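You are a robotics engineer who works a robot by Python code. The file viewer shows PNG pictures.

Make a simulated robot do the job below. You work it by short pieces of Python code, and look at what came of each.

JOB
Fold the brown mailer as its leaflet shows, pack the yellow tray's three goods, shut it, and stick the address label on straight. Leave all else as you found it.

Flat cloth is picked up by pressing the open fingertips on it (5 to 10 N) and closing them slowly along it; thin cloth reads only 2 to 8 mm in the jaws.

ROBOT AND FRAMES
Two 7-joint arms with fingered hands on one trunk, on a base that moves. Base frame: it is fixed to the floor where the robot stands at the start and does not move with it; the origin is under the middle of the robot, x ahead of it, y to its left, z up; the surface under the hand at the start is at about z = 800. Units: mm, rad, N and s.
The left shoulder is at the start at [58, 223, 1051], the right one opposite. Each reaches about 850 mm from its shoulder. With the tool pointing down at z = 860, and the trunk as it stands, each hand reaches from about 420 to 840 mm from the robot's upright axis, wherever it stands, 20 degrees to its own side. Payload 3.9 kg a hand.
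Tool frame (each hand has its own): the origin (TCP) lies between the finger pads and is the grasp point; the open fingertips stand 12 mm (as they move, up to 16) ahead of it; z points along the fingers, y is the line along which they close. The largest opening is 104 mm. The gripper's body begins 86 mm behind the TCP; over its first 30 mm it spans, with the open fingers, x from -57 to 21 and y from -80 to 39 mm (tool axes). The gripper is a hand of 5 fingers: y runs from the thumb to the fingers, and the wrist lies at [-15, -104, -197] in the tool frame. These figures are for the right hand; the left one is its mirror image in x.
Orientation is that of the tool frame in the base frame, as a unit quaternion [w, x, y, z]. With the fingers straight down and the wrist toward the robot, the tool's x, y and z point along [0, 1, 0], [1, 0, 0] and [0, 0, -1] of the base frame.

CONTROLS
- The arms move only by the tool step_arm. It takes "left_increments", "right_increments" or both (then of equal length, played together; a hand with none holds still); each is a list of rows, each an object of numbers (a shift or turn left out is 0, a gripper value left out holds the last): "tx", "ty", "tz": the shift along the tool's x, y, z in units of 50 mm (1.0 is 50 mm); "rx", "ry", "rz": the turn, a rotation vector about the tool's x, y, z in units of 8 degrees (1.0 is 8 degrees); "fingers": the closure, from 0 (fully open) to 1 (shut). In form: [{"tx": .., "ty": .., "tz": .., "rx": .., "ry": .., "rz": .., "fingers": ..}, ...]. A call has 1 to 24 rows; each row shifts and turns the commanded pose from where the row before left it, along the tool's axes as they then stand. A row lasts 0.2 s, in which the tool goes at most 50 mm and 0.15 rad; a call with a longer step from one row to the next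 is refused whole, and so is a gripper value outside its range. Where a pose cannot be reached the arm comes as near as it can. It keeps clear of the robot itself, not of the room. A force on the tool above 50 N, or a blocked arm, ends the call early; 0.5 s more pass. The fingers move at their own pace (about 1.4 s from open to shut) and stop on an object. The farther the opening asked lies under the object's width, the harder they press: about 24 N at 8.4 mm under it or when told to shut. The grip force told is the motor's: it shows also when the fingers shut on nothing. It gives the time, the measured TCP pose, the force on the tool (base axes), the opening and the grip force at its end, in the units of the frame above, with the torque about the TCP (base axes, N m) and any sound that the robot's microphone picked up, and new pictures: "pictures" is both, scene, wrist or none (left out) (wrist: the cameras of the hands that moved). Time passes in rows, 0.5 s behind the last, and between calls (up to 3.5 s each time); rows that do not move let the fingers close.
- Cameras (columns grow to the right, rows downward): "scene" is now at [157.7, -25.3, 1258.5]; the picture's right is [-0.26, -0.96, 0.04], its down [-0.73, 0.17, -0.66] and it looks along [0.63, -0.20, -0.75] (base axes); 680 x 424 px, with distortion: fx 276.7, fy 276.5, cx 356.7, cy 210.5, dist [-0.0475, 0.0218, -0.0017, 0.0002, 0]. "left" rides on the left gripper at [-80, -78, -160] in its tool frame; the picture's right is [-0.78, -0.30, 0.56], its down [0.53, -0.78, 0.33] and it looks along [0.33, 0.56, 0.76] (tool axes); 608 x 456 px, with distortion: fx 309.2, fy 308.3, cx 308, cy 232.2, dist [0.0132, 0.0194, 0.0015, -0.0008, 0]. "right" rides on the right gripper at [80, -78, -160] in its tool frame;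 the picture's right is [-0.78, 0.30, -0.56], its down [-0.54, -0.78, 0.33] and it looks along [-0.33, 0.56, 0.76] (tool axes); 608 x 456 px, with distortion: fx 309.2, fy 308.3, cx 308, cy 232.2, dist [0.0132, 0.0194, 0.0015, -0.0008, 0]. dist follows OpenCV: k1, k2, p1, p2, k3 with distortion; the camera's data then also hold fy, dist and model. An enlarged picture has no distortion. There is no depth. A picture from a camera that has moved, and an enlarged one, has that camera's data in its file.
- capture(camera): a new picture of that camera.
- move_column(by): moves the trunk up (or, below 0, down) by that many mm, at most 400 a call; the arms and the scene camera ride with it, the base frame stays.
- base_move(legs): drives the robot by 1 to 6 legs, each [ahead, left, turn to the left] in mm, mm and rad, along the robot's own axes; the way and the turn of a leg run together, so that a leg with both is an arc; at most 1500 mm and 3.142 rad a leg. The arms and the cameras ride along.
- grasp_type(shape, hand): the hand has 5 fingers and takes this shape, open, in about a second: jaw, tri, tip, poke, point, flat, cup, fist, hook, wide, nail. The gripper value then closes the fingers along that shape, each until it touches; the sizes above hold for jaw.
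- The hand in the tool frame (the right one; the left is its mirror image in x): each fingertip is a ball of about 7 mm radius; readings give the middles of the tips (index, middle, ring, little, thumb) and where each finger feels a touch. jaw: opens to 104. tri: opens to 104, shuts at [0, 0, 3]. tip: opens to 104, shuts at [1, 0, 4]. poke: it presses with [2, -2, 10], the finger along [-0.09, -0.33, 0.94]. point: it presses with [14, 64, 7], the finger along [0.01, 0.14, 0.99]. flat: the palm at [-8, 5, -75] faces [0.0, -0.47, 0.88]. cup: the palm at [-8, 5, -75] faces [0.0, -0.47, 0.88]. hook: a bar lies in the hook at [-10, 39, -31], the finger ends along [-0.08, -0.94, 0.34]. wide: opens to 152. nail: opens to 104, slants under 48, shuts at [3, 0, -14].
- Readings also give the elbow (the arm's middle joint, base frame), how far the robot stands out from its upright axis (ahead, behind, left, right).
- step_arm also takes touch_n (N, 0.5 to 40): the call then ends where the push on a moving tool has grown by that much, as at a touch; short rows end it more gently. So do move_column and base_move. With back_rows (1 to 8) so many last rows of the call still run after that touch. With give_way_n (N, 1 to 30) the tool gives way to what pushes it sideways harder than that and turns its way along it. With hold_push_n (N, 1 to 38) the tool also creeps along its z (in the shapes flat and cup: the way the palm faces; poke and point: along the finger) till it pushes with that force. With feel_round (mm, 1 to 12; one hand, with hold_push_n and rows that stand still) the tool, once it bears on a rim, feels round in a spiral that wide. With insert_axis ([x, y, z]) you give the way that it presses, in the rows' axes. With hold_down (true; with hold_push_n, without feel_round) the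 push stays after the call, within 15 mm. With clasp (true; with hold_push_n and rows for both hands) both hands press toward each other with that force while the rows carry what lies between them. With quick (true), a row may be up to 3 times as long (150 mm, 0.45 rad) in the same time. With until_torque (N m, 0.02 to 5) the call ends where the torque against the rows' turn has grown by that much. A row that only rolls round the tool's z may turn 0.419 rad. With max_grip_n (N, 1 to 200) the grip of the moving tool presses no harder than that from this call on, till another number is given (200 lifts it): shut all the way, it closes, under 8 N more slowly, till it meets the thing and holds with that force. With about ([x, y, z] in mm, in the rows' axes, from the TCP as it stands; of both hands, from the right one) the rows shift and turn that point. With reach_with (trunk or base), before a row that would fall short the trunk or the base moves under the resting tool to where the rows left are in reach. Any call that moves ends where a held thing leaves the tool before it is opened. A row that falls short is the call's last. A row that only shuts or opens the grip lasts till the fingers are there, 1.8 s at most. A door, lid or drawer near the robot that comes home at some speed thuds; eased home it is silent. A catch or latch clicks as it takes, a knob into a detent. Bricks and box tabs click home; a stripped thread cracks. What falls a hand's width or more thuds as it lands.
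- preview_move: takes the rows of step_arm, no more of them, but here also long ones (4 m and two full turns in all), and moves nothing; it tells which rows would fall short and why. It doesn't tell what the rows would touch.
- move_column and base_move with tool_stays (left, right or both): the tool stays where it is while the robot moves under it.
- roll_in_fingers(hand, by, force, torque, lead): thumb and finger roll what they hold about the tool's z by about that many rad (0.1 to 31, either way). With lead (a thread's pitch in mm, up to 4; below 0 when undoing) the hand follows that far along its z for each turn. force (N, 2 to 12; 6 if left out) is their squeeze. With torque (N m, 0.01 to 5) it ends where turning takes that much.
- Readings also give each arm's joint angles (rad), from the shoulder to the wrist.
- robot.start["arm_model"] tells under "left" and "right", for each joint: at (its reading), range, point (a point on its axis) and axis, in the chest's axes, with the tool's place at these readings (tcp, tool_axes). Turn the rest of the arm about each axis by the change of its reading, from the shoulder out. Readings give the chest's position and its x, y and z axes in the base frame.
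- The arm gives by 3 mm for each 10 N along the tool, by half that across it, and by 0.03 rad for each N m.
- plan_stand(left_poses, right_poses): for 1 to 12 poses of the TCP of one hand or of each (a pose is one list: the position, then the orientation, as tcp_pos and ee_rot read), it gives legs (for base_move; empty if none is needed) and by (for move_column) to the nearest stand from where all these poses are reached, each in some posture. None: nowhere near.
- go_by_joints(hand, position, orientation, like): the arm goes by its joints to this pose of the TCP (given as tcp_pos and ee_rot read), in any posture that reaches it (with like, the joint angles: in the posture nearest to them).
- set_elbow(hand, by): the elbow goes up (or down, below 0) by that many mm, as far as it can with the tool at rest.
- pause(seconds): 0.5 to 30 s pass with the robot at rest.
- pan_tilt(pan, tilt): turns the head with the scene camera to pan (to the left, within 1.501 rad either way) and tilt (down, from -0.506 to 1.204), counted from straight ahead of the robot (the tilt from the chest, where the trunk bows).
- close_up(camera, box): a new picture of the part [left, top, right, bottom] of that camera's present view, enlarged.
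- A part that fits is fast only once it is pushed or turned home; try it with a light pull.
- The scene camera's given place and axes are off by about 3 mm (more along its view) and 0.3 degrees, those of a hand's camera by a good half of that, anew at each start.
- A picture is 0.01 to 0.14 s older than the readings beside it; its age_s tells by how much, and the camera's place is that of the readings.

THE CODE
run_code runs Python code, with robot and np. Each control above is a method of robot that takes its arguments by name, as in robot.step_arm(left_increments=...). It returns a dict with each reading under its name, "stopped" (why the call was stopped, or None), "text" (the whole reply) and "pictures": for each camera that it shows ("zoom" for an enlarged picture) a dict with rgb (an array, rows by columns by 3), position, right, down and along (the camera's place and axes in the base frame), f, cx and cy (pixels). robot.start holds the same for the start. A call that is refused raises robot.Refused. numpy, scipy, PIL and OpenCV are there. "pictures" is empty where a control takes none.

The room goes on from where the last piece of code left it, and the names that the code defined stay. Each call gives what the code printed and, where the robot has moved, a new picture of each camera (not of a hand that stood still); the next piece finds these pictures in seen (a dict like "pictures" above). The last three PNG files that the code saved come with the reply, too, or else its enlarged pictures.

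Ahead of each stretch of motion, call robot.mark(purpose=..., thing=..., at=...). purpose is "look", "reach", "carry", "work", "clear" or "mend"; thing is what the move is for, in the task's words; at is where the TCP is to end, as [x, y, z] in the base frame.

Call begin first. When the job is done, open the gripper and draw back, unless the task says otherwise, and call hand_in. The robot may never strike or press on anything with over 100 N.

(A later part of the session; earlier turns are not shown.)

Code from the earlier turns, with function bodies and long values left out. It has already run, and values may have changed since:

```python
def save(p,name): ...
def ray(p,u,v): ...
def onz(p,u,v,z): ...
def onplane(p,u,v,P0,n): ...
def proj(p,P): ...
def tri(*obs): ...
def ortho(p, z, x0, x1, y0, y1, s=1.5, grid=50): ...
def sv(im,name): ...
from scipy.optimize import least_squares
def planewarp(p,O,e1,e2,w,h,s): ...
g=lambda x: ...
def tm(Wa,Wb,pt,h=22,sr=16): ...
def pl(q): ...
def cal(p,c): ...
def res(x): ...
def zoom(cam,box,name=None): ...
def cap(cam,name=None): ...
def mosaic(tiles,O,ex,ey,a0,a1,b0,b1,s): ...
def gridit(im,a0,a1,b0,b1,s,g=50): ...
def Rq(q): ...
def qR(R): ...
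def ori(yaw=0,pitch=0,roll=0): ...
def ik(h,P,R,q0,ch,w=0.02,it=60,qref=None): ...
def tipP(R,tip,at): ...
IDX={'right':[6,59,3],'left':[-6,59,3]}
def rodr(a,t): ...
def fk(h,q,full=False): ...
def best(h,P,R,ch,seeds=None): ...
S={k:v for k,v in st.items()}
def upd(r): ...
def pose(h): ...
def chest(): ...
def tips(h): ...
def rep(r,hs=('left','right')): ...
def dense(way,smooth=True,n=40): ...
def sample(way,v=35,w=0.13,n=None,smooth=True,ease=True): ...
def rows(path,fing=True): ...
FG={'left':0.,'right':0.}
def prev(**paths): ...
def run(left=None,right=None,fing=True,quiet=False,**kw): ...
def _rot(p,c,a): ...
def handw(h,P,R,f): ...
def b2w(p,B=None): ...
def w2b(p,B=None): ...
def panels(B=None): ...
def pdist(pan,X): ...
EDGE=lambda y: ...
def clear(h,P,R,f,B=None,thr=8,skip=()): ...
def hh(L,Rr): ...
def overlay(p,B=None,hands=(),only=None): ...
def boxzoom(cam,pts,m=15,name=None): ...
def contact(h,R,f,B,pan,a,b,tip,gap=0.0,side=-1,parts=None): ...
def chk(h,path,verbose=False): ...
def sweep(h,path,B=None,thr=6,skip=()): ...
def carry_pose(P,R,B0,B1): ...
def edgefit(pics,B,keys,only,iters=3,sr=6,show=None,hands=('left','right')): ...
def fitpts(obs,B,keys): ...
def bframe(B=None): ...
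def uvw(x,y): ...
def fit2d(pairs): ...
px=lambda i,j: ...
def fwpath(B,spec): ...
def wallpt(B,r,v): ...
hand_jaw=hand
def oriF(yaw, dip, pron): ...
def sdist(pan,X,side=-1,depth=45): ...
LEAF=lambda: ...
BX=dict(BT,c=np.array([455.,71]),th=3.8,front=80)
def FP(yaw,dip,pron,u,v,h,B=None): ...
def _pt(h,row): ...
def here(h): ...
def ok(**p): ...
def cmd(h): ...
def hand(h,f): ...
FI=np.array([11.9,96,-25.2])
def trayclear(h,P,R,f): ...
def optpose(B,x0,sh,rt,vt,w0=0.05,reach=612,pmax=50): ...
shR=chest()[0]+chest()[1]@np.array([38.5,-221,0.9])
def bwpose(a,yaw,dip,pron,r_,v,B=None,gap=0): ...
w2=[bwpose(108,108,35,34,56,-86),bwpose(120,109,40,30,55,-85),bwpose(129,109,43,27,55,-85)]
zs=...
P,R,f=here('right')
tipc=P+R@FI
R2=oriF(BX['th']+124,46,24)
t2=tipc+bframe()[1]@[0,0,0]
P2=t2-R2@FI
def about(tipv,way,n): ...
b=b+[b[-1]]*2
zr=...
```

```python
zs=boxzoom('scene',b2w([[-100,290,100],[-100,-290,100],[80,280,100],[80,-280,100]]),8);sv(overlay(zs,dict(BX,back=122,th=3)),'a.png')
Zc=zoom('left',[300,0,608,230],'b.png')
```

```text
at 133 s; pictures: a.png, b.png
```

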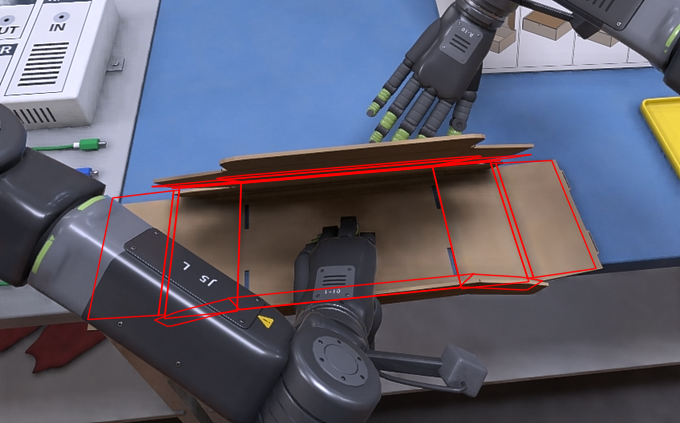

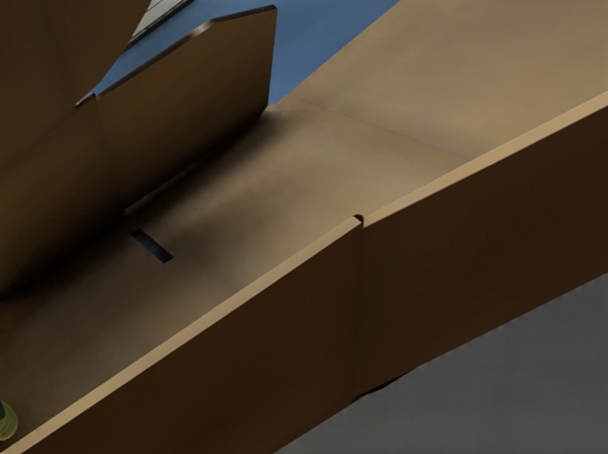

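```python
obs=[(zs,'ir',71,71,1.3,555,160),(zs,'ir',71,-71,1.3,601,268),(zs,'floor',40.5,111.8,1.3,247,216),(zs,'floor',-25,111.8,1.3,246,270),(Zc,'floor',40.5,-111.8,1.3,152,246)]
print(panels()['ir'][2])
BX=fitpts(obs,dict(BX,back=118),['x','y','th'])
BX=fitpts([(zs,'dr',63,121,0,533,145),(zs,'dl',63,-121,0,153,180)][:0]+[(Zc,'back',73,-115.5,1.3,92,95)],dict(BX,back=118),['back'])
print(w2b(tips('right'))[0],clear('right',*pose('right'),-1,thr=10))
```

```text
[ 1.   0.1 -0. ]
{'x': np.float64(445.1), 'y': np.float64(63.2), 'th': np.float64(4.3)} res mm [-1.7  0.8  0.4  0.8  0.4 -0.2  1.7 -0.1 -1.3 -0.5]
{'back': np.float64(116.7)} res mm [-0.1  0.1]
[ 58.3 -77.7  52. ] {'back': (-1.2, 'index')}
at 133 s; pictures: none, as the robot has not moved
```

```python
w2=[bwpose(126,124,47,23,56,-78),bwpose(136,123,48,22,56,-78)]
P,R,f=here('right');b=about(FI,[(P,R,0.)]+w2,6);b=b+[b[-1]]*2
print(clear('left',*pose('left'),0.,dict(BX,back=136,lid=5),thr=25))
if ok(right=b):
    robot.mark(purpose='work',thing='back wall of the brown mailer',at=list(b[-1][0]))
    r=run(right=b,fing=False,touch_n=7);print(w2b(tips('right')),w2b(tips('left')))
    Zc=zoom('left',[300,0,608,230]);sv(overlay(Zc,dict(BX,back=134)),'b.png')
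    zs=boxzoom('scene',b2w([[-100,290,100],[-100,-290,100],[80,280,100],[80,-280,100],[-130,0,220]]),8);sv(overlay(zs,dict(BX,back=134)),'a.png')
```

```text
126 index 8.3 {'back': (0.0, 'index')} 577
136 index 8.3 {'back': (0.0, 'index')} 565
{'floor': (0.5, 'middle'), 'front': (2.3, 'thumb'), 'lid': (10.2, 'middle'), 'tuck': (5.0, 'wrist'), 'table': (3.0, 'middle')}
t 137.5 stopped: None
left [375.3  46.4 803.4] F [-2.4, 2.0, 21.7] M [0.29, -1.36, 0.18] w 96.0 q [1.24, 0.2, -2.08, 2.12, 0.16, -1.65, 2.18]
right [580.8 -55.8 840.7] F [1.8, 0.4, 0.8] M [0.05, 0.1, -0.16] w 95.9 q [1.27, 0.48, -1.4, 1.06, 1.86, -1.43, -2.07]
  | left_mean force: [-3.3, 2.18, 21.47]
  | left_still pressing with: 22
  | left_touch: [-, [14.7, 62.8, 10.7], -, -, -]
  | right_mean force: [2.27, -0.16, 1.29]
  | right_touch: [[16.0, 104.9, -26.8], -, -, -, -]
  | right joints allow a turn about the tool's z of: [1.396, -1.396]
[[  39.9  -74.4   50.3]
 [  51.   -51.7   45.3]
 [  69.1  -40.4   56.9]
 [ 100.5  -44.2   72.8]
 [  46.7 -125.4   66.9]] [[ -14.5  -24.8   12. ]
 [ -10.7   -8.1    8.9]
 [  -9.1    8.7    9.8]
 [ -13.5   26.7   25.7]
 [-128.4   -5.2   -9. ]]
at 138 s; pictures: scene, right, b.png, a.png
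```

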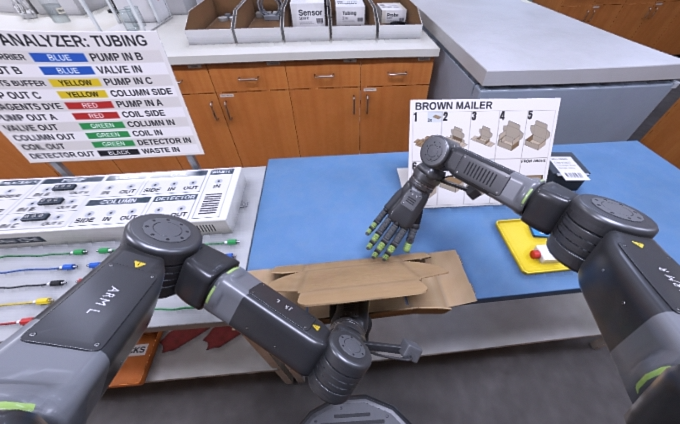

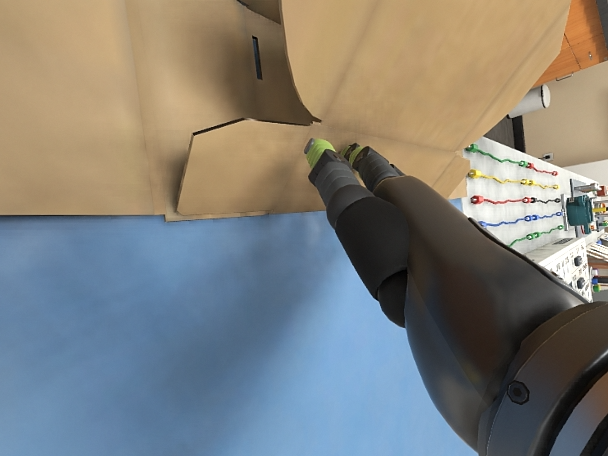

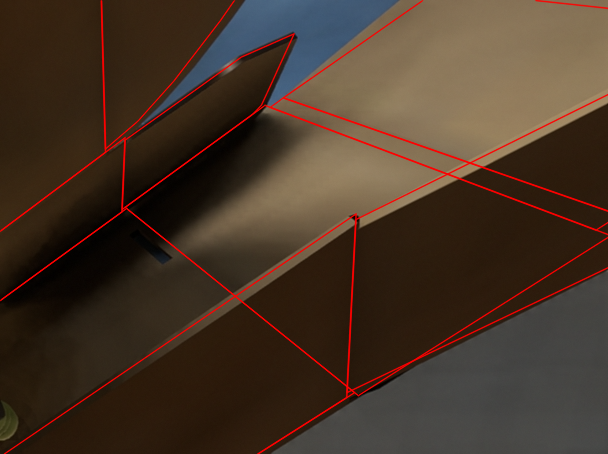

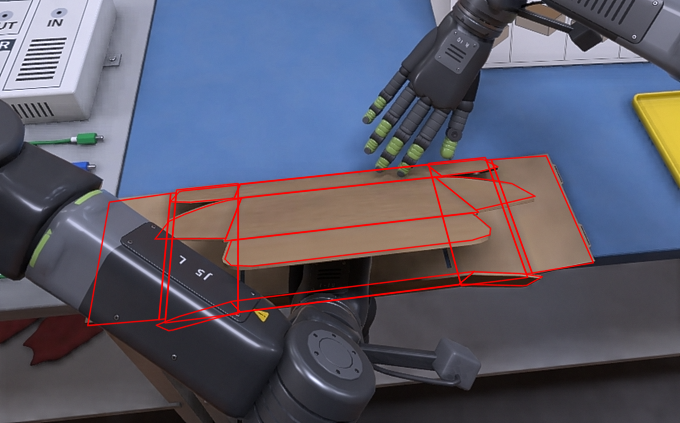

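```python
P,R,f=here('right')
def FQ(*a): p,r_,_=FP(*a);return (p,r_,0.)
way=[(P,R,0.),FQ(118,45,22,68,-82,57),FQ(110,40,18,93,-108,54),FQ(101,36,8,108,-160,54),FQ(92,36,0,108,-205,72)]
b=about(FI,way,13);chk('right',b)
for i in(3,6,9,13): print(i,w2b(b[i][0]+b[i][1]@FI),clear('right',b[i][0],b[i][1],-1,dict(BX,back=73,ebr=5),thr=8),round(np.linalg.norm(b[i][0]+b[i][1]@[-15,-104,-197]-shR)))
print(trayclear('right',*b[-1]),clear('right',*b[-1],dict(BX,back=73),thr=25))
if ok(right=b):
    robot.mark(purpose='clear',thing='back wall of the brown mailer',at=list(b[-1][0]))
    r=run(right=b,fing=False)
    zs=boxzoom('scene',b2w([[-100,290,100],[-100,-290,100],[160,200,290],[160,-200,290]]),8);sv(overlay(zs,dict(BX,back=73)),'a.png')
    zr=cap('right');sv(overlay(zr,dict(BX,back=73)),'b.png')
```

```text
right margin (np.float64(0.43), 9, [1.21, 0.44, -1.15, 0.47, 1.9, -1.57, -2.05]) bad [] end [1.15, 0.63, -1.08, 0.67, 1.91, -1.55, -1.76]
3 [ 80.8 -90.8  55.7] {'back': (-8.5, 'middle'), 'lid': (-7.9, 'middle'), 'ebr': (2.1, 'index'), 'dr': (-11.6, 'palm')} 596
6 [  99.3 -121.9   54. ] {'back': (0.7, 'index'), 'ebr': (-2.0, 'thumb'), 'dr': (5.4, 'index')} 613
9 [ 107.9 -158.2   54. ] {} 621
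13 [ 108. -205.   72.] {} 607
(52, 'thumb') {'table': (24.8, 'thumb')}
t 144.5 stopped: None
left [375.5  46.4 803.5] F [-3.0, 3.1, 21.5] M [0.23, -1.33, 0.24] w 96.0 q [1.24, 0.2, -2.08, 2.12, 0.16, -1.65, 2.18]
right [ 591.  -223.8  840.3] F [0.4, 0.0, 0.1] M [0.02, -0.01, 0.02] w 95.9 q [1.22, 0.67, -1.3, 0.7, 2.09, -1.48, -1.77]
  | left_still pressing with: 22
  | left_touch: [-, [15.5, 62.4, 10.8], -, -, -]
  | right joints allow a turn about the tool's z of: [1.222, -0.349]
at 145 s; pictures: scene, right, a.png, b.png
```

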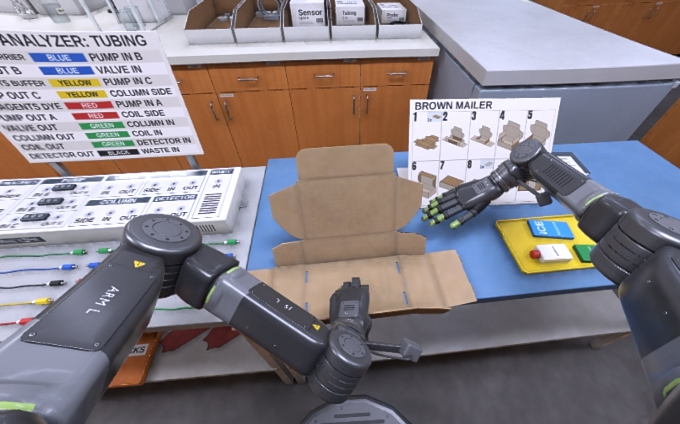

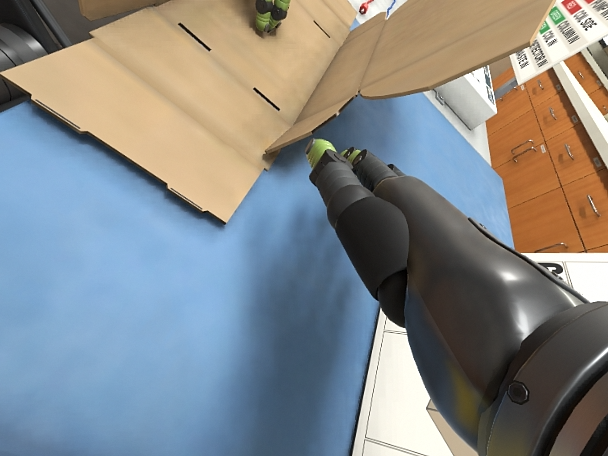

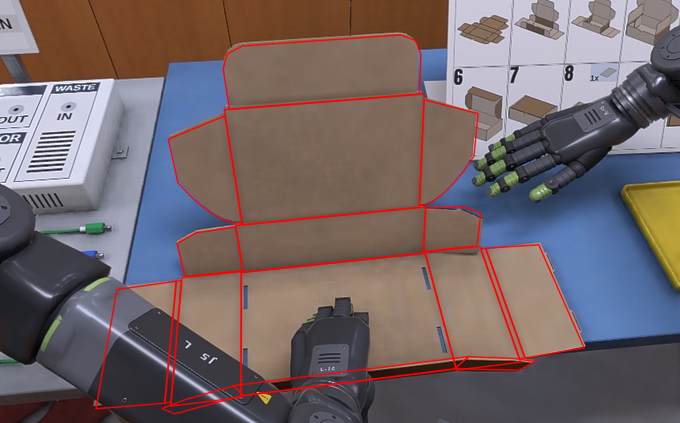

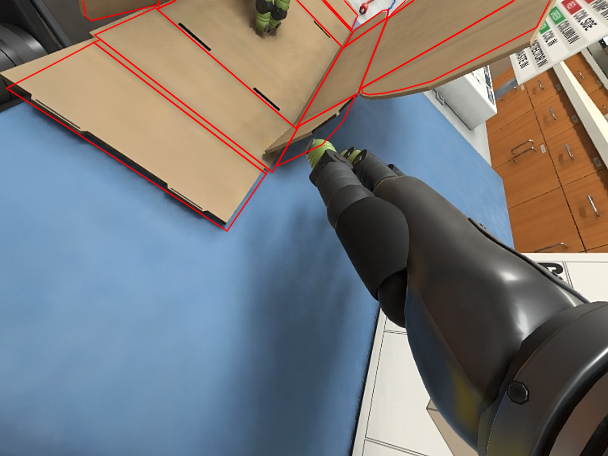

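```python
BX.update(back=73,ebr=10,ebl=-2,front=77)
r=upd(robot.grasp_type(shape='jaw',hand='right'));FG['right']=0.;print(S['right_fingertips'],w2b(tips('right')))
SG={'right':1,'left':-1}
def shoulder(h): return chest()[0]+chest()[1]@np.array([38.5,-221*SG[h],0.5])
def oriH(h,B,yaw,pitch,roll): return ori(B['th']+SG[h]*yaw,pitch,SG[h]*roll)
def wristp(h,P,R): return P+R@[-15*SG[h],-104,-197]
def optear(h,B,pan,x0,st,rt,other,w0=0.06,f=0.):
    pn=panels(B);o,ea,eb,n,poly=pn[pan];sb=np.sign(poly[:,1].mean());tip=np.array(IDX[h],float);sh=shoulder(h)
    Y,s_,_=handw('left' if h=='right' else 'right',*other);Y=Y[::3];s_=s_[::3]
    def mk(x):
        R=oriH(h,B,*x[:3]);return o+ea*x[3]+eb*sb*x[4]-n*x[5]-R@tip,R
    def res(x):
        P,R=mk(x);X,r,nm=handw(h,P,R,f);out=[];fi=np.isin(nm,['index','middle'])
        d=sdist(pn[pan],X)-r;near=np.linalg.norm(X-(P+R@tip),axis=1)<75
        d=np.where(near,d,pdist(pn[pan],X)-r)
        out+=[d[fi].min()*3,max(0,2-d[~fi].min())]
        for k in pn:
            if k!=pan: out.append(max(0,7-(pdist(pn[k],X)-r).min()))
        out.append(max(0,10-(X[:,2]-r-801)[X[:,0]+r>385].min()) if (X[:,0]+r>385).any() else 0)
        out.append(max(0,35-(np.linalg.norm(X[::2,None]-Y[None],axis=2)-r[::2,None]-s_[None]).min())*.5)
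        L=np.linalg.norm(wristp(h,P,R)-sh);out+=[max(0,L-605)*.7,max(0,290-L)*.5]
        out+=[(x[3]-st)*.35,(x[4]-rt)*.2,max(0,x[5]-11)*.5]+list((x[:3]-x0[:3])*w0)
        return out
    so=least_squares(res,x0,x_scale=[5,5,5,3,3,1],max_nfev=40);return so.x,mk(so.x),so.cost
def earplan(h,pan,wall,spec,other,B0=None):
    B0=B0 or BX;out=[];q=np.array(S[h+'_joint angles'])
    for e,st,rt,*o in spec:
        B=dict(B0);B[pan]=e;B[wall]=B0[wall]+9*np.cos(np.radians(e))*min(1,max(0,e-B0[pan])/25)
        x,(P,R),c=optear(h,B,pan,np.array([*o,st,rt,9.]),st,rt,other);q,ep,er,mg,el=ik(h,P,R,q,chest(),it=25)
        print(e,x,round(c,1),w2b(P+R@IDX[h],B),clear(h,P,R,0.,B,thr=6),round(ep),round(mg,2));out.append((P,R,0.))
    return out
Lh=(*pose('left'),0.)
eb=earplan('right','ebr','back',[(10,57,34,88,18,-8),(35,56,33,88,15,-5),(65,55,33,86,10,0),(95,55,33,80,8,0),(120,55,34,66,6,0),(140,55,35,52,5,0)],Lh)
ef=earplan('right','efr','front',[(-8,57,34,75,12,12),(20,56,33,75,10,10),(50,55,33,78,8,6),(85,55,33,84,6,2),(115,55,34,90,5,0),(140,55,35,95,5,0)],Lh,dict(BX,ebr=80))
```

```text
[[6.7, 59.5, 2.0], [-11.4, 65.2, 4.0], [-28.4, 67.3, -2.5], [-44.3, 59.3, -21.5], [8.8, -52.1, 3.9]] [[ 115.4 -238.    42.8]
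 [ 133.2 -231.6   41.3]
 [ 150.2 -229.5   47.9]
 [ 166.4 -238.6   66.2]
 [ 116.9 -349.1   31.3]]
10 [91.8  7.8 11.2 57.  34.9 11.6] 0.9 [  88.2 -173.7   33.9] {'ebr': (-0.0, 'index')} 0 0.44
35 [88.6 10.4 -3.4 56.  33.3 11.1] 0.0 [  59.3 -167.7   37.6] {'ebr': (-0.0, 'index')} 0 0.79
65 [86.  10.  -0.  55.  33.   9.4] 0.0 [  39.4 -147.3   43.6] {'ebr': (-0.0, 'index')} 0 0.81
95 [80.   8.   0.  55.  33.   9.1] 0.0 [  33.7 -119.7   49.4] {'ebr': (-0.0, 'index')} 0 0.89
120 [59.2  6.8 -2.  55.  34.   9.3] 0.1 [ 40.3 -96.1  51.8] {'ebr': (0.0, 'index')} 0 0.58
140 [41.9  6.6 -4.4 55.  35.   9.5] 0.2 [ 51.7 -79.5  50.3] {'ebr': (0.0, 'index')} 0 0.4
-8 [145.2 -38.2 -37.2  57.   34.   10.8] 18.3 [-102.3 -170.4   29.9] {'efr': (0.1, 'middle')} 0 0.2
20 [35.6 21.2  1.8 57.1 33.  12.7] 3.6 [ -71.6 -173.5   34.5] {'efr': (-0.1, 'middle')} 0 0.27
50 [60.1 19.7  3.9 55.5 33.  11.8] 0.9 [ -45.9 -160.2   38.1] {'efr': (-0.0, 'middle')} 0 0.57
85 [79.9  6.6 -2.  54.6 33.7  9.6] 0.1 [ -31.3 -129.8   45.3] {'efr': (0.0, 'middle')} 0 0.62
115 [90.   5.   0.  55.  34.   9.8] 0.0 [ -34.6 -101.2   49.2] {'efr': (0.0, 'index')} 0 0.7
140 [95.   5.  -0.  55.  35.  10.1] 0.0 [-47.9 -79.9  48.6] {'efr': (0.0, 'index')} 0 0.69
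at 148 s; pictures: scene, right
```

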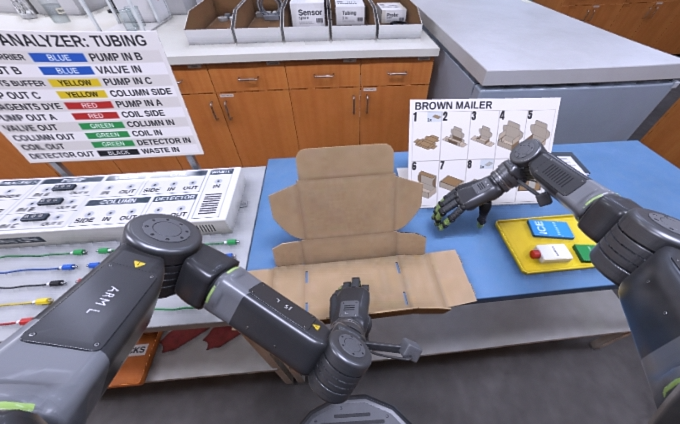

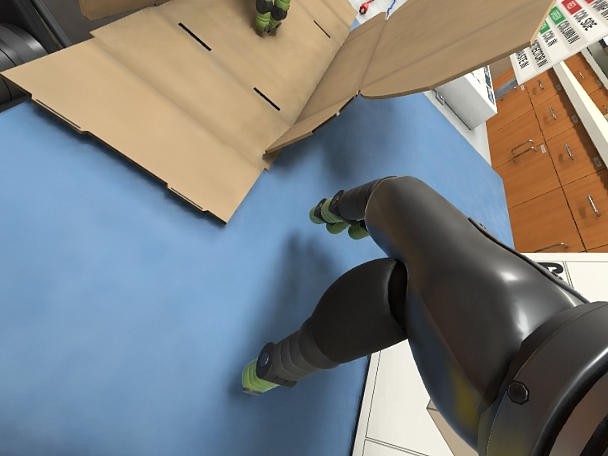

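```python
r=upd(robot.pause(seconds=0.5)) if False else None
def fixtips(h):
    S[h+'_fingertips']=[[s*(1 if h=='right' else -1) if i==0 else s for i,s in enumerate(t)] for t in [[5.9,58.4,2.8],[-11.1,59,3.9],[-28,59.1,-.4],[-42.9,57.2,-19.8],[.2,-59.1,2.3]]]
def cmd(h):
    z5=_pt(h,{'tx':0.});z=z5.mean(0);y=_pt(h,{'ty':16.}).mean(0)-z;zz=_pt(h,{'tz':16.}).mean(0)-z
    y/=np.linalg.norm(y);zz/=np.linalg.norm(zz);U_,_,V_=np.linalg.svd(np.stack([np.cross(y,zz),y,zz],1));R=U_@V_
    # TCP from the tips' places after half turns about x and z (independent of the fingers' bend)
    a=_pt(h,{'rx':22.5}).mean(0);b=_pt(h,{'rz':22.5}).mean(0)
    m=R.T@(z-a)/2;m2=R.T@(z-b)/2;t=np.array([m2[0],(m[1]+m2[1])/2,m[2]])
    return z-R@t,R
P,R,f=here('right');print(P-pose('right')[0])
U=bframe()[1][:,0];V=bframe()[1][:,1]
pre=(eb[0][0]+U*12-V*4,eb[0][1],0.)
app=sample([(P,R,0.),pre],v=25,w=0.1,ease=False);arc=about(np.array(IDX['right'],float),[pre]+eb,14)
b=app+arc[1:]+[arc[-1]]*2;print(len(b));sweep('right',app,thr=5)
if ok(right=b):
    robot.mark(purpose='work',thing='right back ear of the brown mailer',at=list(b[-1][0]))
    r=run(right=b);print(w2b(tips('right'))[0])
    zs=boxzoom('scene',b2w([[-100,0,0],[-100,-290,100],[120,0,150],[120,-250,150]]),8);sv(overlay(zs,dict(BX,back=68,ebr=140)),'a.png')
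```

```text
[-0.6 -0.9 -0.4]
20
right near {}
t 155.7 stopped: None
left [375.8  46.3 803.4] F [-1.9, 2.4, 21.2] M [0.28, -1.4, 0.28] w 96.0 q [1.24, 0.2, -2.09, 2.12, 0.16, -1.64, 2.18]
right [464.3 -59.2 846.5] F [-0.5, -0.5, -0.6] M [0.03, 0.02, -0.04] w 95.7 q [0.93, 1.0, -1.34, 2.12, 0.72, -0.77, 0.45]
  | left_mean force: [-2.62, 2.75, 21.85]
  | left_still pressing with: 22
  | left_touch: [-, [14.8, 62.4, 10.9], -, -, -]
  | right_mean force: [-0.24, -0.56, 0.57]
  | right_touch: [[8.9, 65.4, 6.7], -, -, -, -]
  | right joints allow a turn about the tool's z of: [1.571, -3.665]
[ 49.8 -79.9  50.4]
at 156 s; pictures: scene, right, a.png
```

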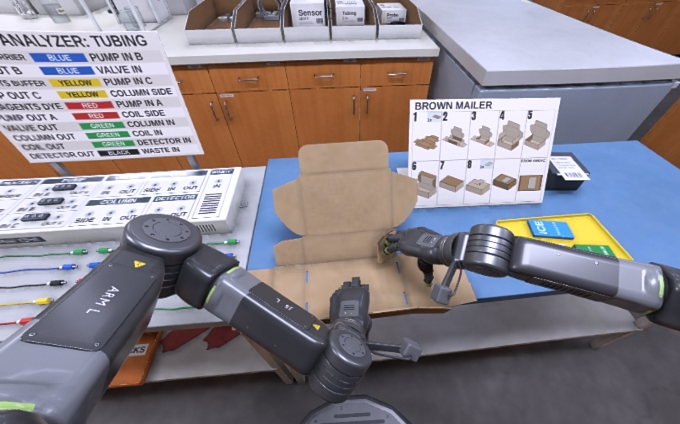

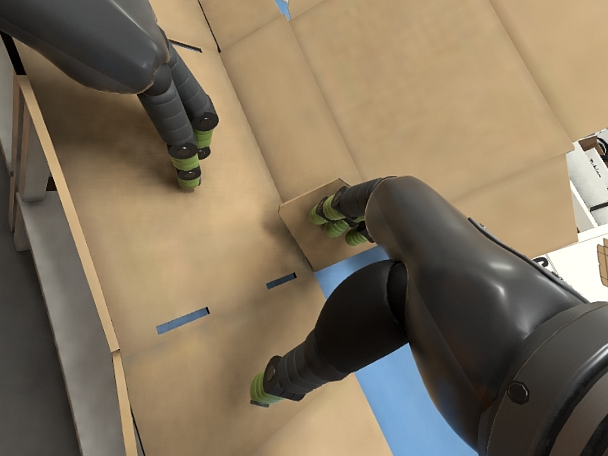

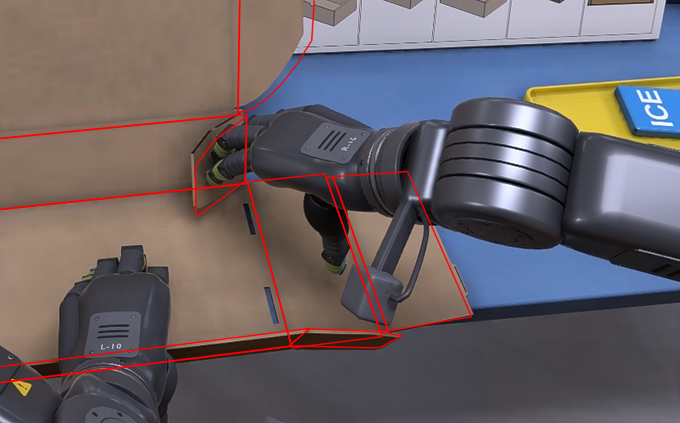

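```python
def earplan(h,pan,wall,spec,other,B0=None,w0=0.2):
    B0=B0 or BX;out=[];q=np.array(S[h+'_joint angles'])
    for e,st,rt,*o in spec:
        B=dict(B0);B[pan]=e;B[wall]=B0[wall]+7*np.cos(np.radians(e))*min(1,max(0,e-B0[pan])/25)
        x,(P,R),c=optear(h,B,pan,np.array([*o,st,rt,10.]),st,rt,other,w0=w0);q,ep,er,mg,el=ik(h,P,R,q,chest(),it=25)
        print(e,x,round(c,1),w2b(P+R@IDX[h],B),clear(h,P,R,0.,B,thr=6),round(ep),round(mg,2));out.append((P,R,0.))
    return out
ef=earplan('right','efr','front',[(-8,48,34,50,20,-8),(20,52,33,52,18,-4),(50,55,33,62,15,0),(85,55,33,78,8,0),(115,55,34,88,5,0),(140,55,35,94,5,0)],Lh,dict(BX,ebr=80))
def TP(h,yaw,pitch,roll,u,v,z,f=0.,B=None,tip=None):
    B=B or BX;R=oriH(h,B,yaw,pitch,roll);return (b2w([u,v,z],B)-R@np.array(IDX[h] if tip is None else tip,float),R,f)
P,R,f=here('right');TI=np.array(IDX['right'],float)
way=[(P,R,0.),TP('right',50,7,-3,32,-115,50),TP('right',56,10,-3,5,-170,46),TP('right',58,14,-5,-60,-212,42),TP('right',54,18,-7,-128,-200,38),(ef[0][0]-U*14,ef[0][1],0.)]
b=about(TI,way,12);chk('right',b);sweep('right',b[4:],dict(BX,ebr=78),thr=10);print(min(hh(Lh,x) for x in b))
```

```text
-8 [32.9 26.4 -8.2 55.3 32.3 20. ] 20.9 [-110.6 -167.5   26.3] {'efr': (-0.3, 'middle')} 0 0.2
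20 [44.5 17.2 -4.9 51.3 33.  16.1] 4.6 [ -77.8 -169.2   34.1] {'efr': (-0.1, 'middle')} 0 0.25
50 [59.7 17.1 -0.3 55.8 33.  12.2] 0.4 [ -46.9 -160.7   38.8] {'efr': (-0.0, 'middle')} 0 0.47
85 [77.6  8.1 -0.3 54.7 33.6  9. ] 0.0 [ -31.3 -129.3   45.3] {'efr': (0.0, 'index')} 0 0.63
115 [88.   5.  -0.  55.  34.   9.9] 0.0 [ -33.9 -101.2   48.5] {'efr': (0.0, 'index')} 0 0.68
140 [94.  5. -0. 55. 35. 10.] 0.0 [-46.7 -79.8  47.8] {'efr': (-0.0, 'index')} 0 0.69
right margin (np.float64(0.0), 8, [1.29, 1.67, -2.13, 2.19, 2.86, -0.18, -2.13]) bad [(9, 37, np.float64(4.9)), (10, 100, np.float64(13.4)), (11, 146, np.float64(19.9))] end [1.23, 1.39, -2.57, 2.33, 1.87, 0.87, -1.13]
right near {'efr': (8.7, 'ring', 8)}
(51, 'cam', 'cam')
at 159 s; pictures: scene
```

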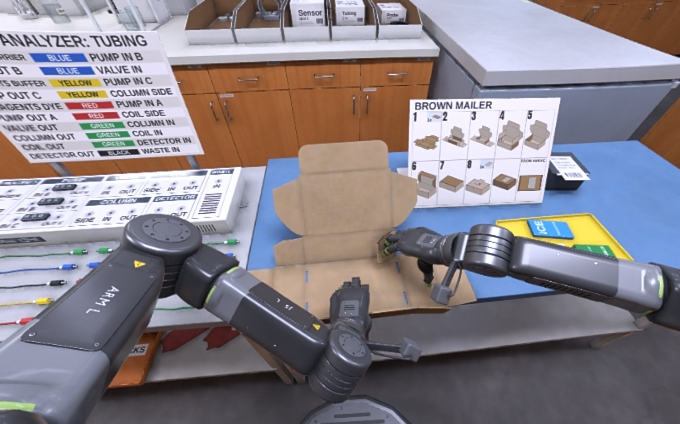

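```python
TIPS={'index':[6,59,3],'middle':[-11,59,4],'ring':[-28,60,0],'little':[-43,57,-19]}
def tipv(h,k): t=np.array(TIPS[k],float);t[0]*=SG[h];return t
def earpose(h,pan,wall,e,s,r_,finger,yaw,pitch,roll,B0,other=None):
    B=dict(B0);B[pan]=e;B[wall]=B0[wall]+6*np.cos(np.radians(e))*min(1,max(0,e-B0[pan])/25)
    R=oriH(h,B,yaw,pitch,roll);sb=np.sign(panels(B)[pan][4][:,1].mean())
    P,who,d=contact(h,R,0.,B,pan,s,sb*r_,tipv(h,finger),parts=['index','middle','ring','little'])
    print(e,who,round(d,1),w2b(P+R@IDX[h],B),clear(h,P,R,0.,B,thr=6),round(np.linalg.norm(wristp(h,P,R)-shoulder(h))));return (P,R,0.)
B1=dict(BX,ebr=80)
ef=[earpose('right','efr','front',*a,B1) for a in[(-8,52,44,'little',78,14,0),(20,48,45,'little',78,13,0),(50,46,30,'ring',79,11,0),(85,52,33,'index',83,8,0),(115,55,34,'index',89,5,0),(140,55,35,'index',94,5,0)]]
way=[(P,R,0.),TP('right',52,7,-3,32,-115,50),TP('right',64,9,-2,0,-170,44),TP('right',74,12,0,-70,-212,36),TP('right',78,14,0,-150,-207,29),TP('right',78,14,0,-166,-180,27),(ef[0][0]-U*8,ef[0][1],0.)]
b=about(TI,way,13);chk('right',b);sweep('right',b[4:],B1,thr=10);print(min(hh(Lh,x) for x in b+ef))
arc=about(TI,[b[-1]]+ef,16);chk('right',b+arc);print(ok(right=b))
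```

```text
-8 little 13.9 [-153.3 -147.8   18.3] {'efr': (0.0, 'little')} 353
20 little 9.1 [-120.9 -146.8   25.7] {'efr': (0.0, 'little')} 366
50 little 13.4 [ -88.4 -149.2   31.7] {'efr': (0.0, 'little')} 384
85 middle 10.5 [ -33.9 -130.5   44.2] {'ebr': (5.7, 'little'), 'efr': (0.0, 'middle')} 419
115 index 9.8 [ -33.6 -101.2   48.2] {'efr': (0.0, 'index')} 419
140 index 10.1 [-46.  -79.8  47.4] {'efr': (0.0, 'index')} 417
right margin (np.float64(0.41), 0, [0.93, 1.0, -1.34, 2.1, 0.72, -0.77, 0.44]) bad [] end [0.48, 1.47, -1.21, 2.1, 2.22, -0.54, -1.58]
right near {'efr': (7.9, 'little', 9)}
(41, 'index', 'ring')
right margin (np.float64(0.41), 0, [0.93, 1.0, -1.34, 2.1, 0.72, -0.77, 0.44]) bad [] end [0.79, 0.93, -1.02, 1.82, 1.74, -1.16, -1.08]
True
at 161 s; pictures: scene
```

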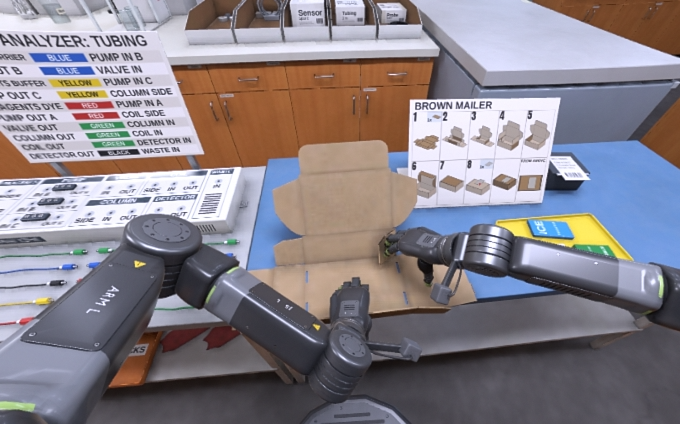

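```python
robot.mark(purpose='reach',thing='right front ear of the brown mailer',at=list(b[-1][0]))
r=run(right=b)
zs=boxzoom('scene',b2w([[-100,0,0],[-100,-290,100],[120,0,150],[120,-250,150]]),8);sv(overlay(zs,B1),'a.png')
zr=cap('right');sv(overlay(zr,B1),'b.png')
```

```text
t 164.1 stopped: None
left [375.6  46.3 803.3] F [-1.4, 4.0, 21.6] M [0.24, -1.31, 0.25] w 96.0 q [1.24, 0.2, -2.08, 2.12, 0.16, -1.65, 2.18]
right [ 294.6 -154.1  806.2] F [-0.3, -0.2, 0.0] M [0.0, 0.03, 0.01] w 97.6 q [0.69, 1.48, -1.43, 2.11, 2.24, -0.52, -1.59]
  | left_still pressing with: 22
  | left_touch: [-, [14.4, 62.2, 10.5], -, -, -]
  | right joints allow a turn about the tool's z of: [0.349, -3.665]
at 165 s; pictures: scene, right, a.png, b.png
```

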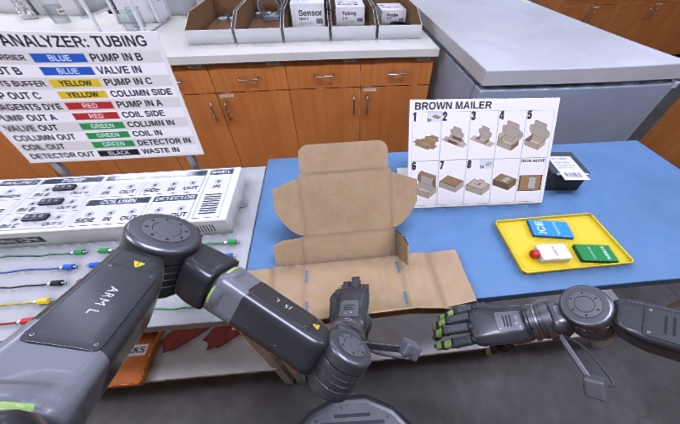

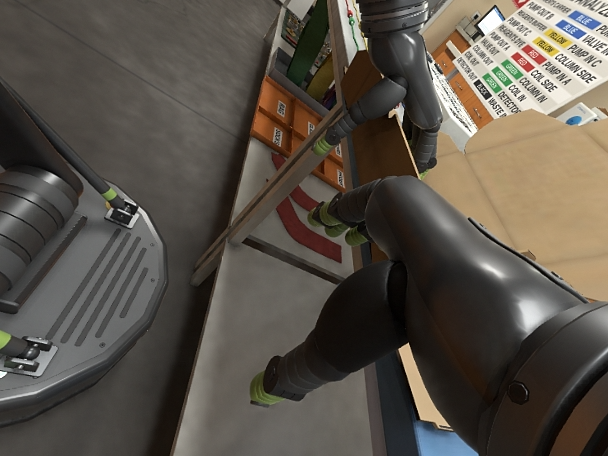

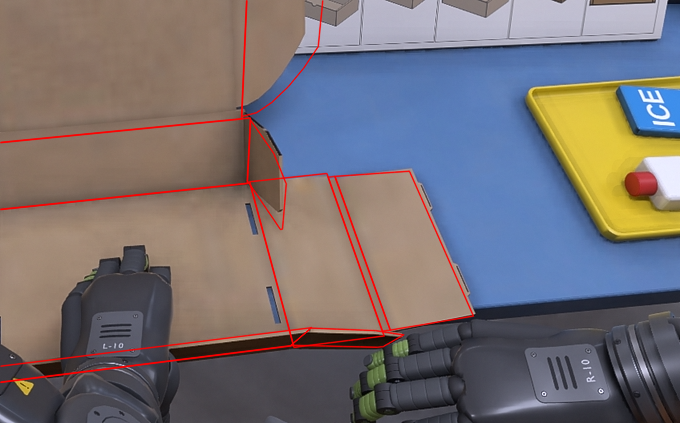

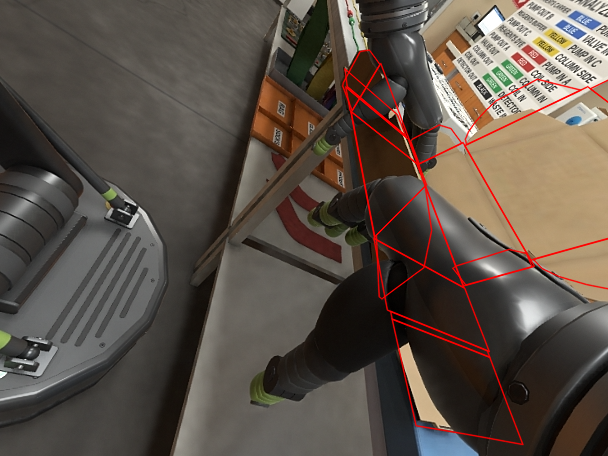

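```python
zs=boxzoom('scene',b2w([[-100,290,100],[-100,-290,100],[160,200,290],[160,-200,290]]),8,'b.png');sv(overlay(zs,dict(B1,back=65)),'a.png')
Ze=zoom('scene',[370,210,440,280],'c.png')
```

```text
at 167 s; pictures: b.png, a.png, c.png
```

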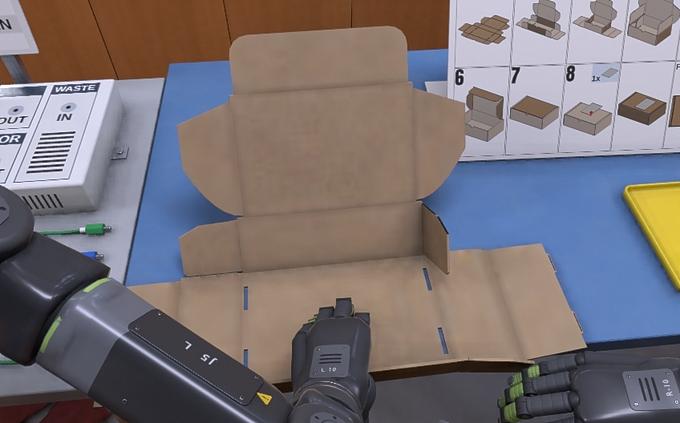

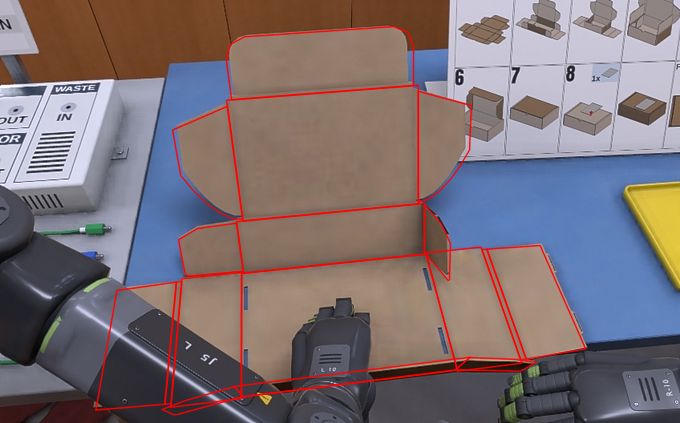

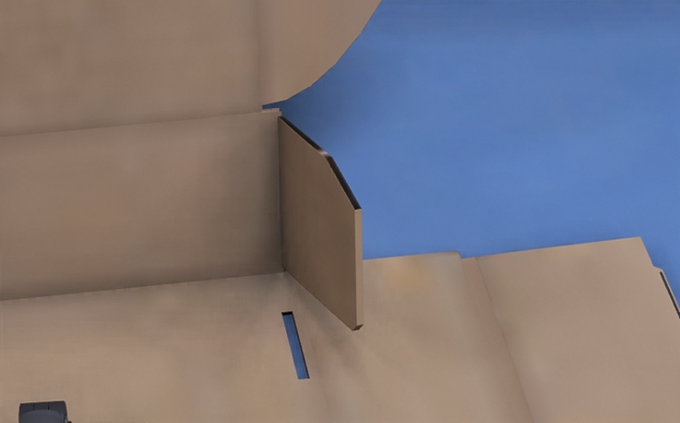

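```python
b_=fitpts([(Ze,'ebr',71.5,-55,0,358,208),(Ze,'ebr',47,-68,0,325,152),(Ze,'back',73,-115.5,0,280,110),(Ze,'ebr',70,-4.5,0,358,328),(zs,'lid',150,107.5,1,229,96),(zs,'lid',150,-107.5,1,413,82)],dict(B1,back=63),['back','ebr','lid'])
```

```text
{'back': np.float64(-1.8), 'ebr': np.float64(81.8), 'lid': np.float64(57.1)} res mm [  2.2  24.9  11.4  71.6 -14.2  12.6 -11.1 -61.8  10.   25.6 -15.3  27.2]
at 167 s; pictures: none, as the robot has not moved
```

```python
b_=fitpts([(Ze,'ebr',71.5,55,0,358,208),(Ze,'ebr',47,68,0,325,152),(Ze,'back',73,-115.5,0,280,110),(Ze,'ebr',70,4.5,0,358,328),(zs,'lid',150,107.5,1,229,96),(zs,'lid',150,-107.5,1,413,82)],dict(B1,back=63),['back','ebr','lid'])
```

```text
{'back': np.float64(57.8), 'ebr': np.float64(80.8), 'lid': np.float64(1.8)} res mm [-0.5 -0.3  1.4  0.8  0.2 -1.5 -0.4 -0.3 -1.3 -0.5  0.4 -0.9]
at 167 s; pictures: none, as the robot has not moved
```

```python
BX.update(back=58,ebr=81,lid=2)
P,R,f=here('right');arc=about(TI,[(P,R,0.)]+ef,17)
if ok(right=arc):
    robot.mark(purpose='work',thing='right front ear of the brown mailer',at=list(arc[-1][0]))
    r=run(right=arc);print(w2b(tips('right'))[0])
    zr=cap('right');sv(overlay(zr,dict(BX,efr=140)),'a.png')
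    zl=cap('left');sv(overlay(zl,dict(BX,efr=140)),'b.png')
```

```text
t 173.7 stopped: None
left [376.   47.3 803.4] F [-2.9, 2.1, 22.6] M [0.21, -1.39, 0.19] w 96.0 q [1.24, 0.2, -2.09, 2.12, 0.16, -1.64, 2.18]
right [420.5 -74.9 846.1] F [0.8, 0.4, 0.0] M [0.03, 0.0, 0.0] w 97.4 q [1.12, 0.99, -1.45, 1.83, 1.91, -0.95, -1.13]
  | left_still pressing with: 22
  | left_touch: [-, [14.3, 62.0, 11.2], -, -, -]
  | right_touch: [[10.3, 64.9, 6.8], -, -, -, -]
  | right joints allow a turn about the tool's z of: [3.142, -2.618]
[-45.7 -78.2  47.8]
at 174 s; pictures: scene, right, a.png, b.png
```

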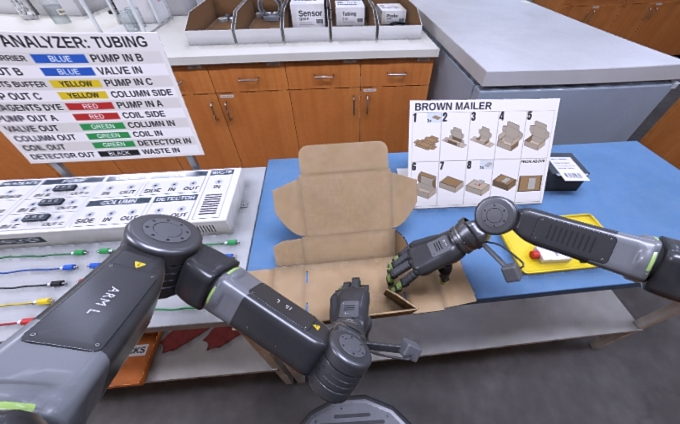

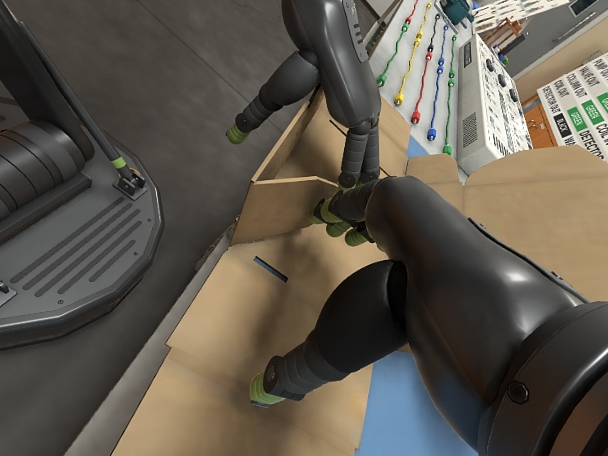

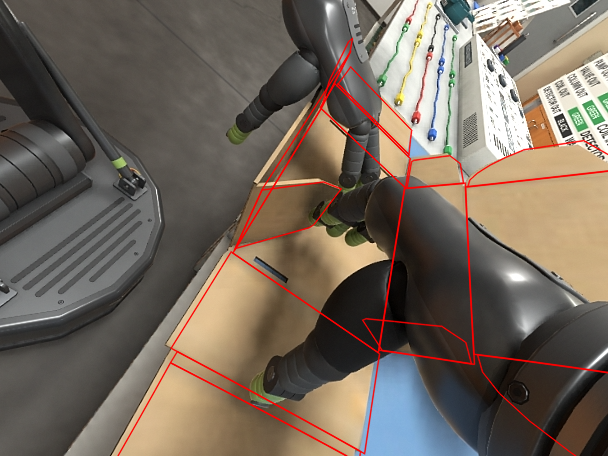

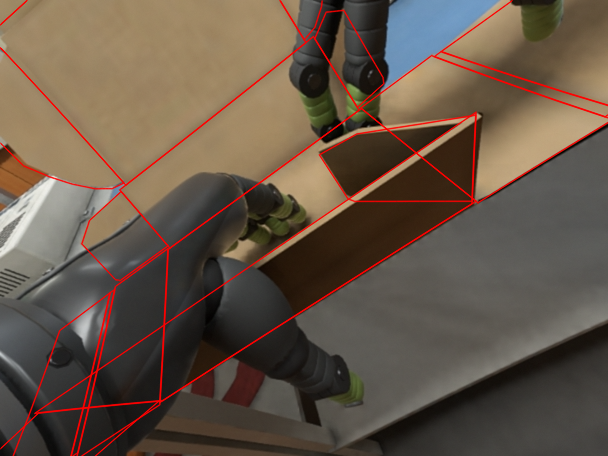

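```python
BX.update(front=75,efr=80)
def holdcost(x,vt,verbose=False,h='right'):
    yaw,pitch,roll,u,v,f,eb_,ef_=x;f=float(np.clip(f,0,.6));B=dict(BX,back=88,lid=0,front=86,ebr=eb_,efr=ef_);pn=panels(B)
    sp,nm=hand_jaw(h,f);R=oriH(h,B,yaw,pitch,roll);P=b2w([u,v,9.5],B)-R@np.array([0,-60+52*f,2])
    X=P+sp[:,:3]@R.T;r=sp[:,3];Xb=w2b(X,B);fi=np.isin(nm,['index','middle','ring','little']);out=[]
    tipI=w2b(P+R@np.array([6,59-52*f,3]),B)
    d=sdist(pn['back'],X)-r;out.append(d[fi].min()*2)
    out.append(max(0,3-(pdist(pn['back'],X)-r)[~fi].min()))
    out+=[max(0,-100-tipI[1])*1.0,max(0,tipI[2]-60),max(0,30-tipI[2])*.3,max(0,84-tipI[0])]
    for k,m in(('lid',3),('dr',2),('ebr',1),('efr',1),('front',3),('orr',5),('ir',5)): out.append(max(0,m-(pdist(pn[k],X)-r).min()))
    out+=[(v-vt)*.12,(eb_-85)*.04,(ef_-82)*.04,max(0,81-eb_),max(0,80-ef_),max(0,-x[5])*100]
    if verbose: return P,R,f,B,tipI
    return out
sols=[]
for x0 in([0,20,45,-20,-65,.05,100,90],[-20,20,55,-15,-70,.1,110,110],[15,20,35,-25,-90,.05,90,90],[-15,10,60,0,-70,.25,125,100],[-30,25,30,-10,-50,.05,85,82]):
    so=least_squares(holdcost,x0,args=(-55,),x_scale=[5,5,5,5,5,.05,5,5],max_nfev=50,diff_step=None)
    P,R,f,B,tI=holdcost(so.x,-55,True);q,ep,er,mg,el=best('right',P,R,(chest()[0]+[-100,0,0],chest()[1]))
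    print(so.x.round(2).tolist(),round(so.cost,1),'index',tI,clear('right',P,R,round(f,2),B,thr=3),'ik',round(ep),round(mg,2));sols.append(so.x)
```

```text
[-4.94, 22.93, 44.24, -18.75, -62.9, 0.02, 99.98, 82.97] 358.7 index [ 87.7 -67.1  58.3] {'floor': (-0.1, 'thumb'), 'back': (-9.2, 'index'), 'lid': (-9.3, 'middle'), 'ebr': (-5.4, 'ring'), 'efr': (-7.3, 'thumb'), 'dr': (-8.9, 'middle'), 'table': (2.4, 'thumb')} ik 0 0.87
[-22.41, 14.85, 64.74, -2.31, -59.03, -0.0, 97.05, 119.74] 1.8 index [104.2 -99.2  44.8] {'floor': (0.3, 'thumb'), 'back': (0.2, 'index'), 'ebr': (0.2, 'index'), 'efr': (1.0, 'thumb'), 'table': (2.8, 'thumb')} ik 0 0.95
[11.1, -0.1, 34.37, -4.73, -95.2, -0.0, 109.61, 97.03] 141.5 index [111.  -66.9  11.8] {'floor': (0.5, 'thumb'), 'back': (-0.4, 'palm'), 'lid': (0.9, 'palm'), 'ebr': (1.2, 'palm'), 'efr': (0.9, 'thumb'), 'dr': (-12.2, 'palm'), 'table': (-7.3, 'ring')} ik 0 1.05
[-12.03, 15.1, 67.47, 4.12, -62.75, 0.04, 121.32, 102.19] 2.2 index [111.6 -82.4  44.3] {'floor': (0.0, 'thumb'), 'back': (0.2, 'index'), 'ebr': (0.2, 'thumb'), 'efr': (1.0, 'thumb'), 'table': (1.5, 'little')} ik 0 1.08
[-40.04, 31.8, 17.45, 67.95, -70.64, 0.77, 168.41, 82.0] 211.9 index [108.3 -96.7  40. ] {'floor': (-1.6, 'thumb'), 'front': (-2.8, 'wrist'), 'back': (-0.9, 'middle'), 'lid': (-10.0, 'index'), 'ebr': (-7.6, 'thumb'), 'dr': (-9.1, 'middle'), 'table': (0.9, 'thumb')} ik 0 0.64
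at 174 s; pictures: none, as the robot has not moved
```

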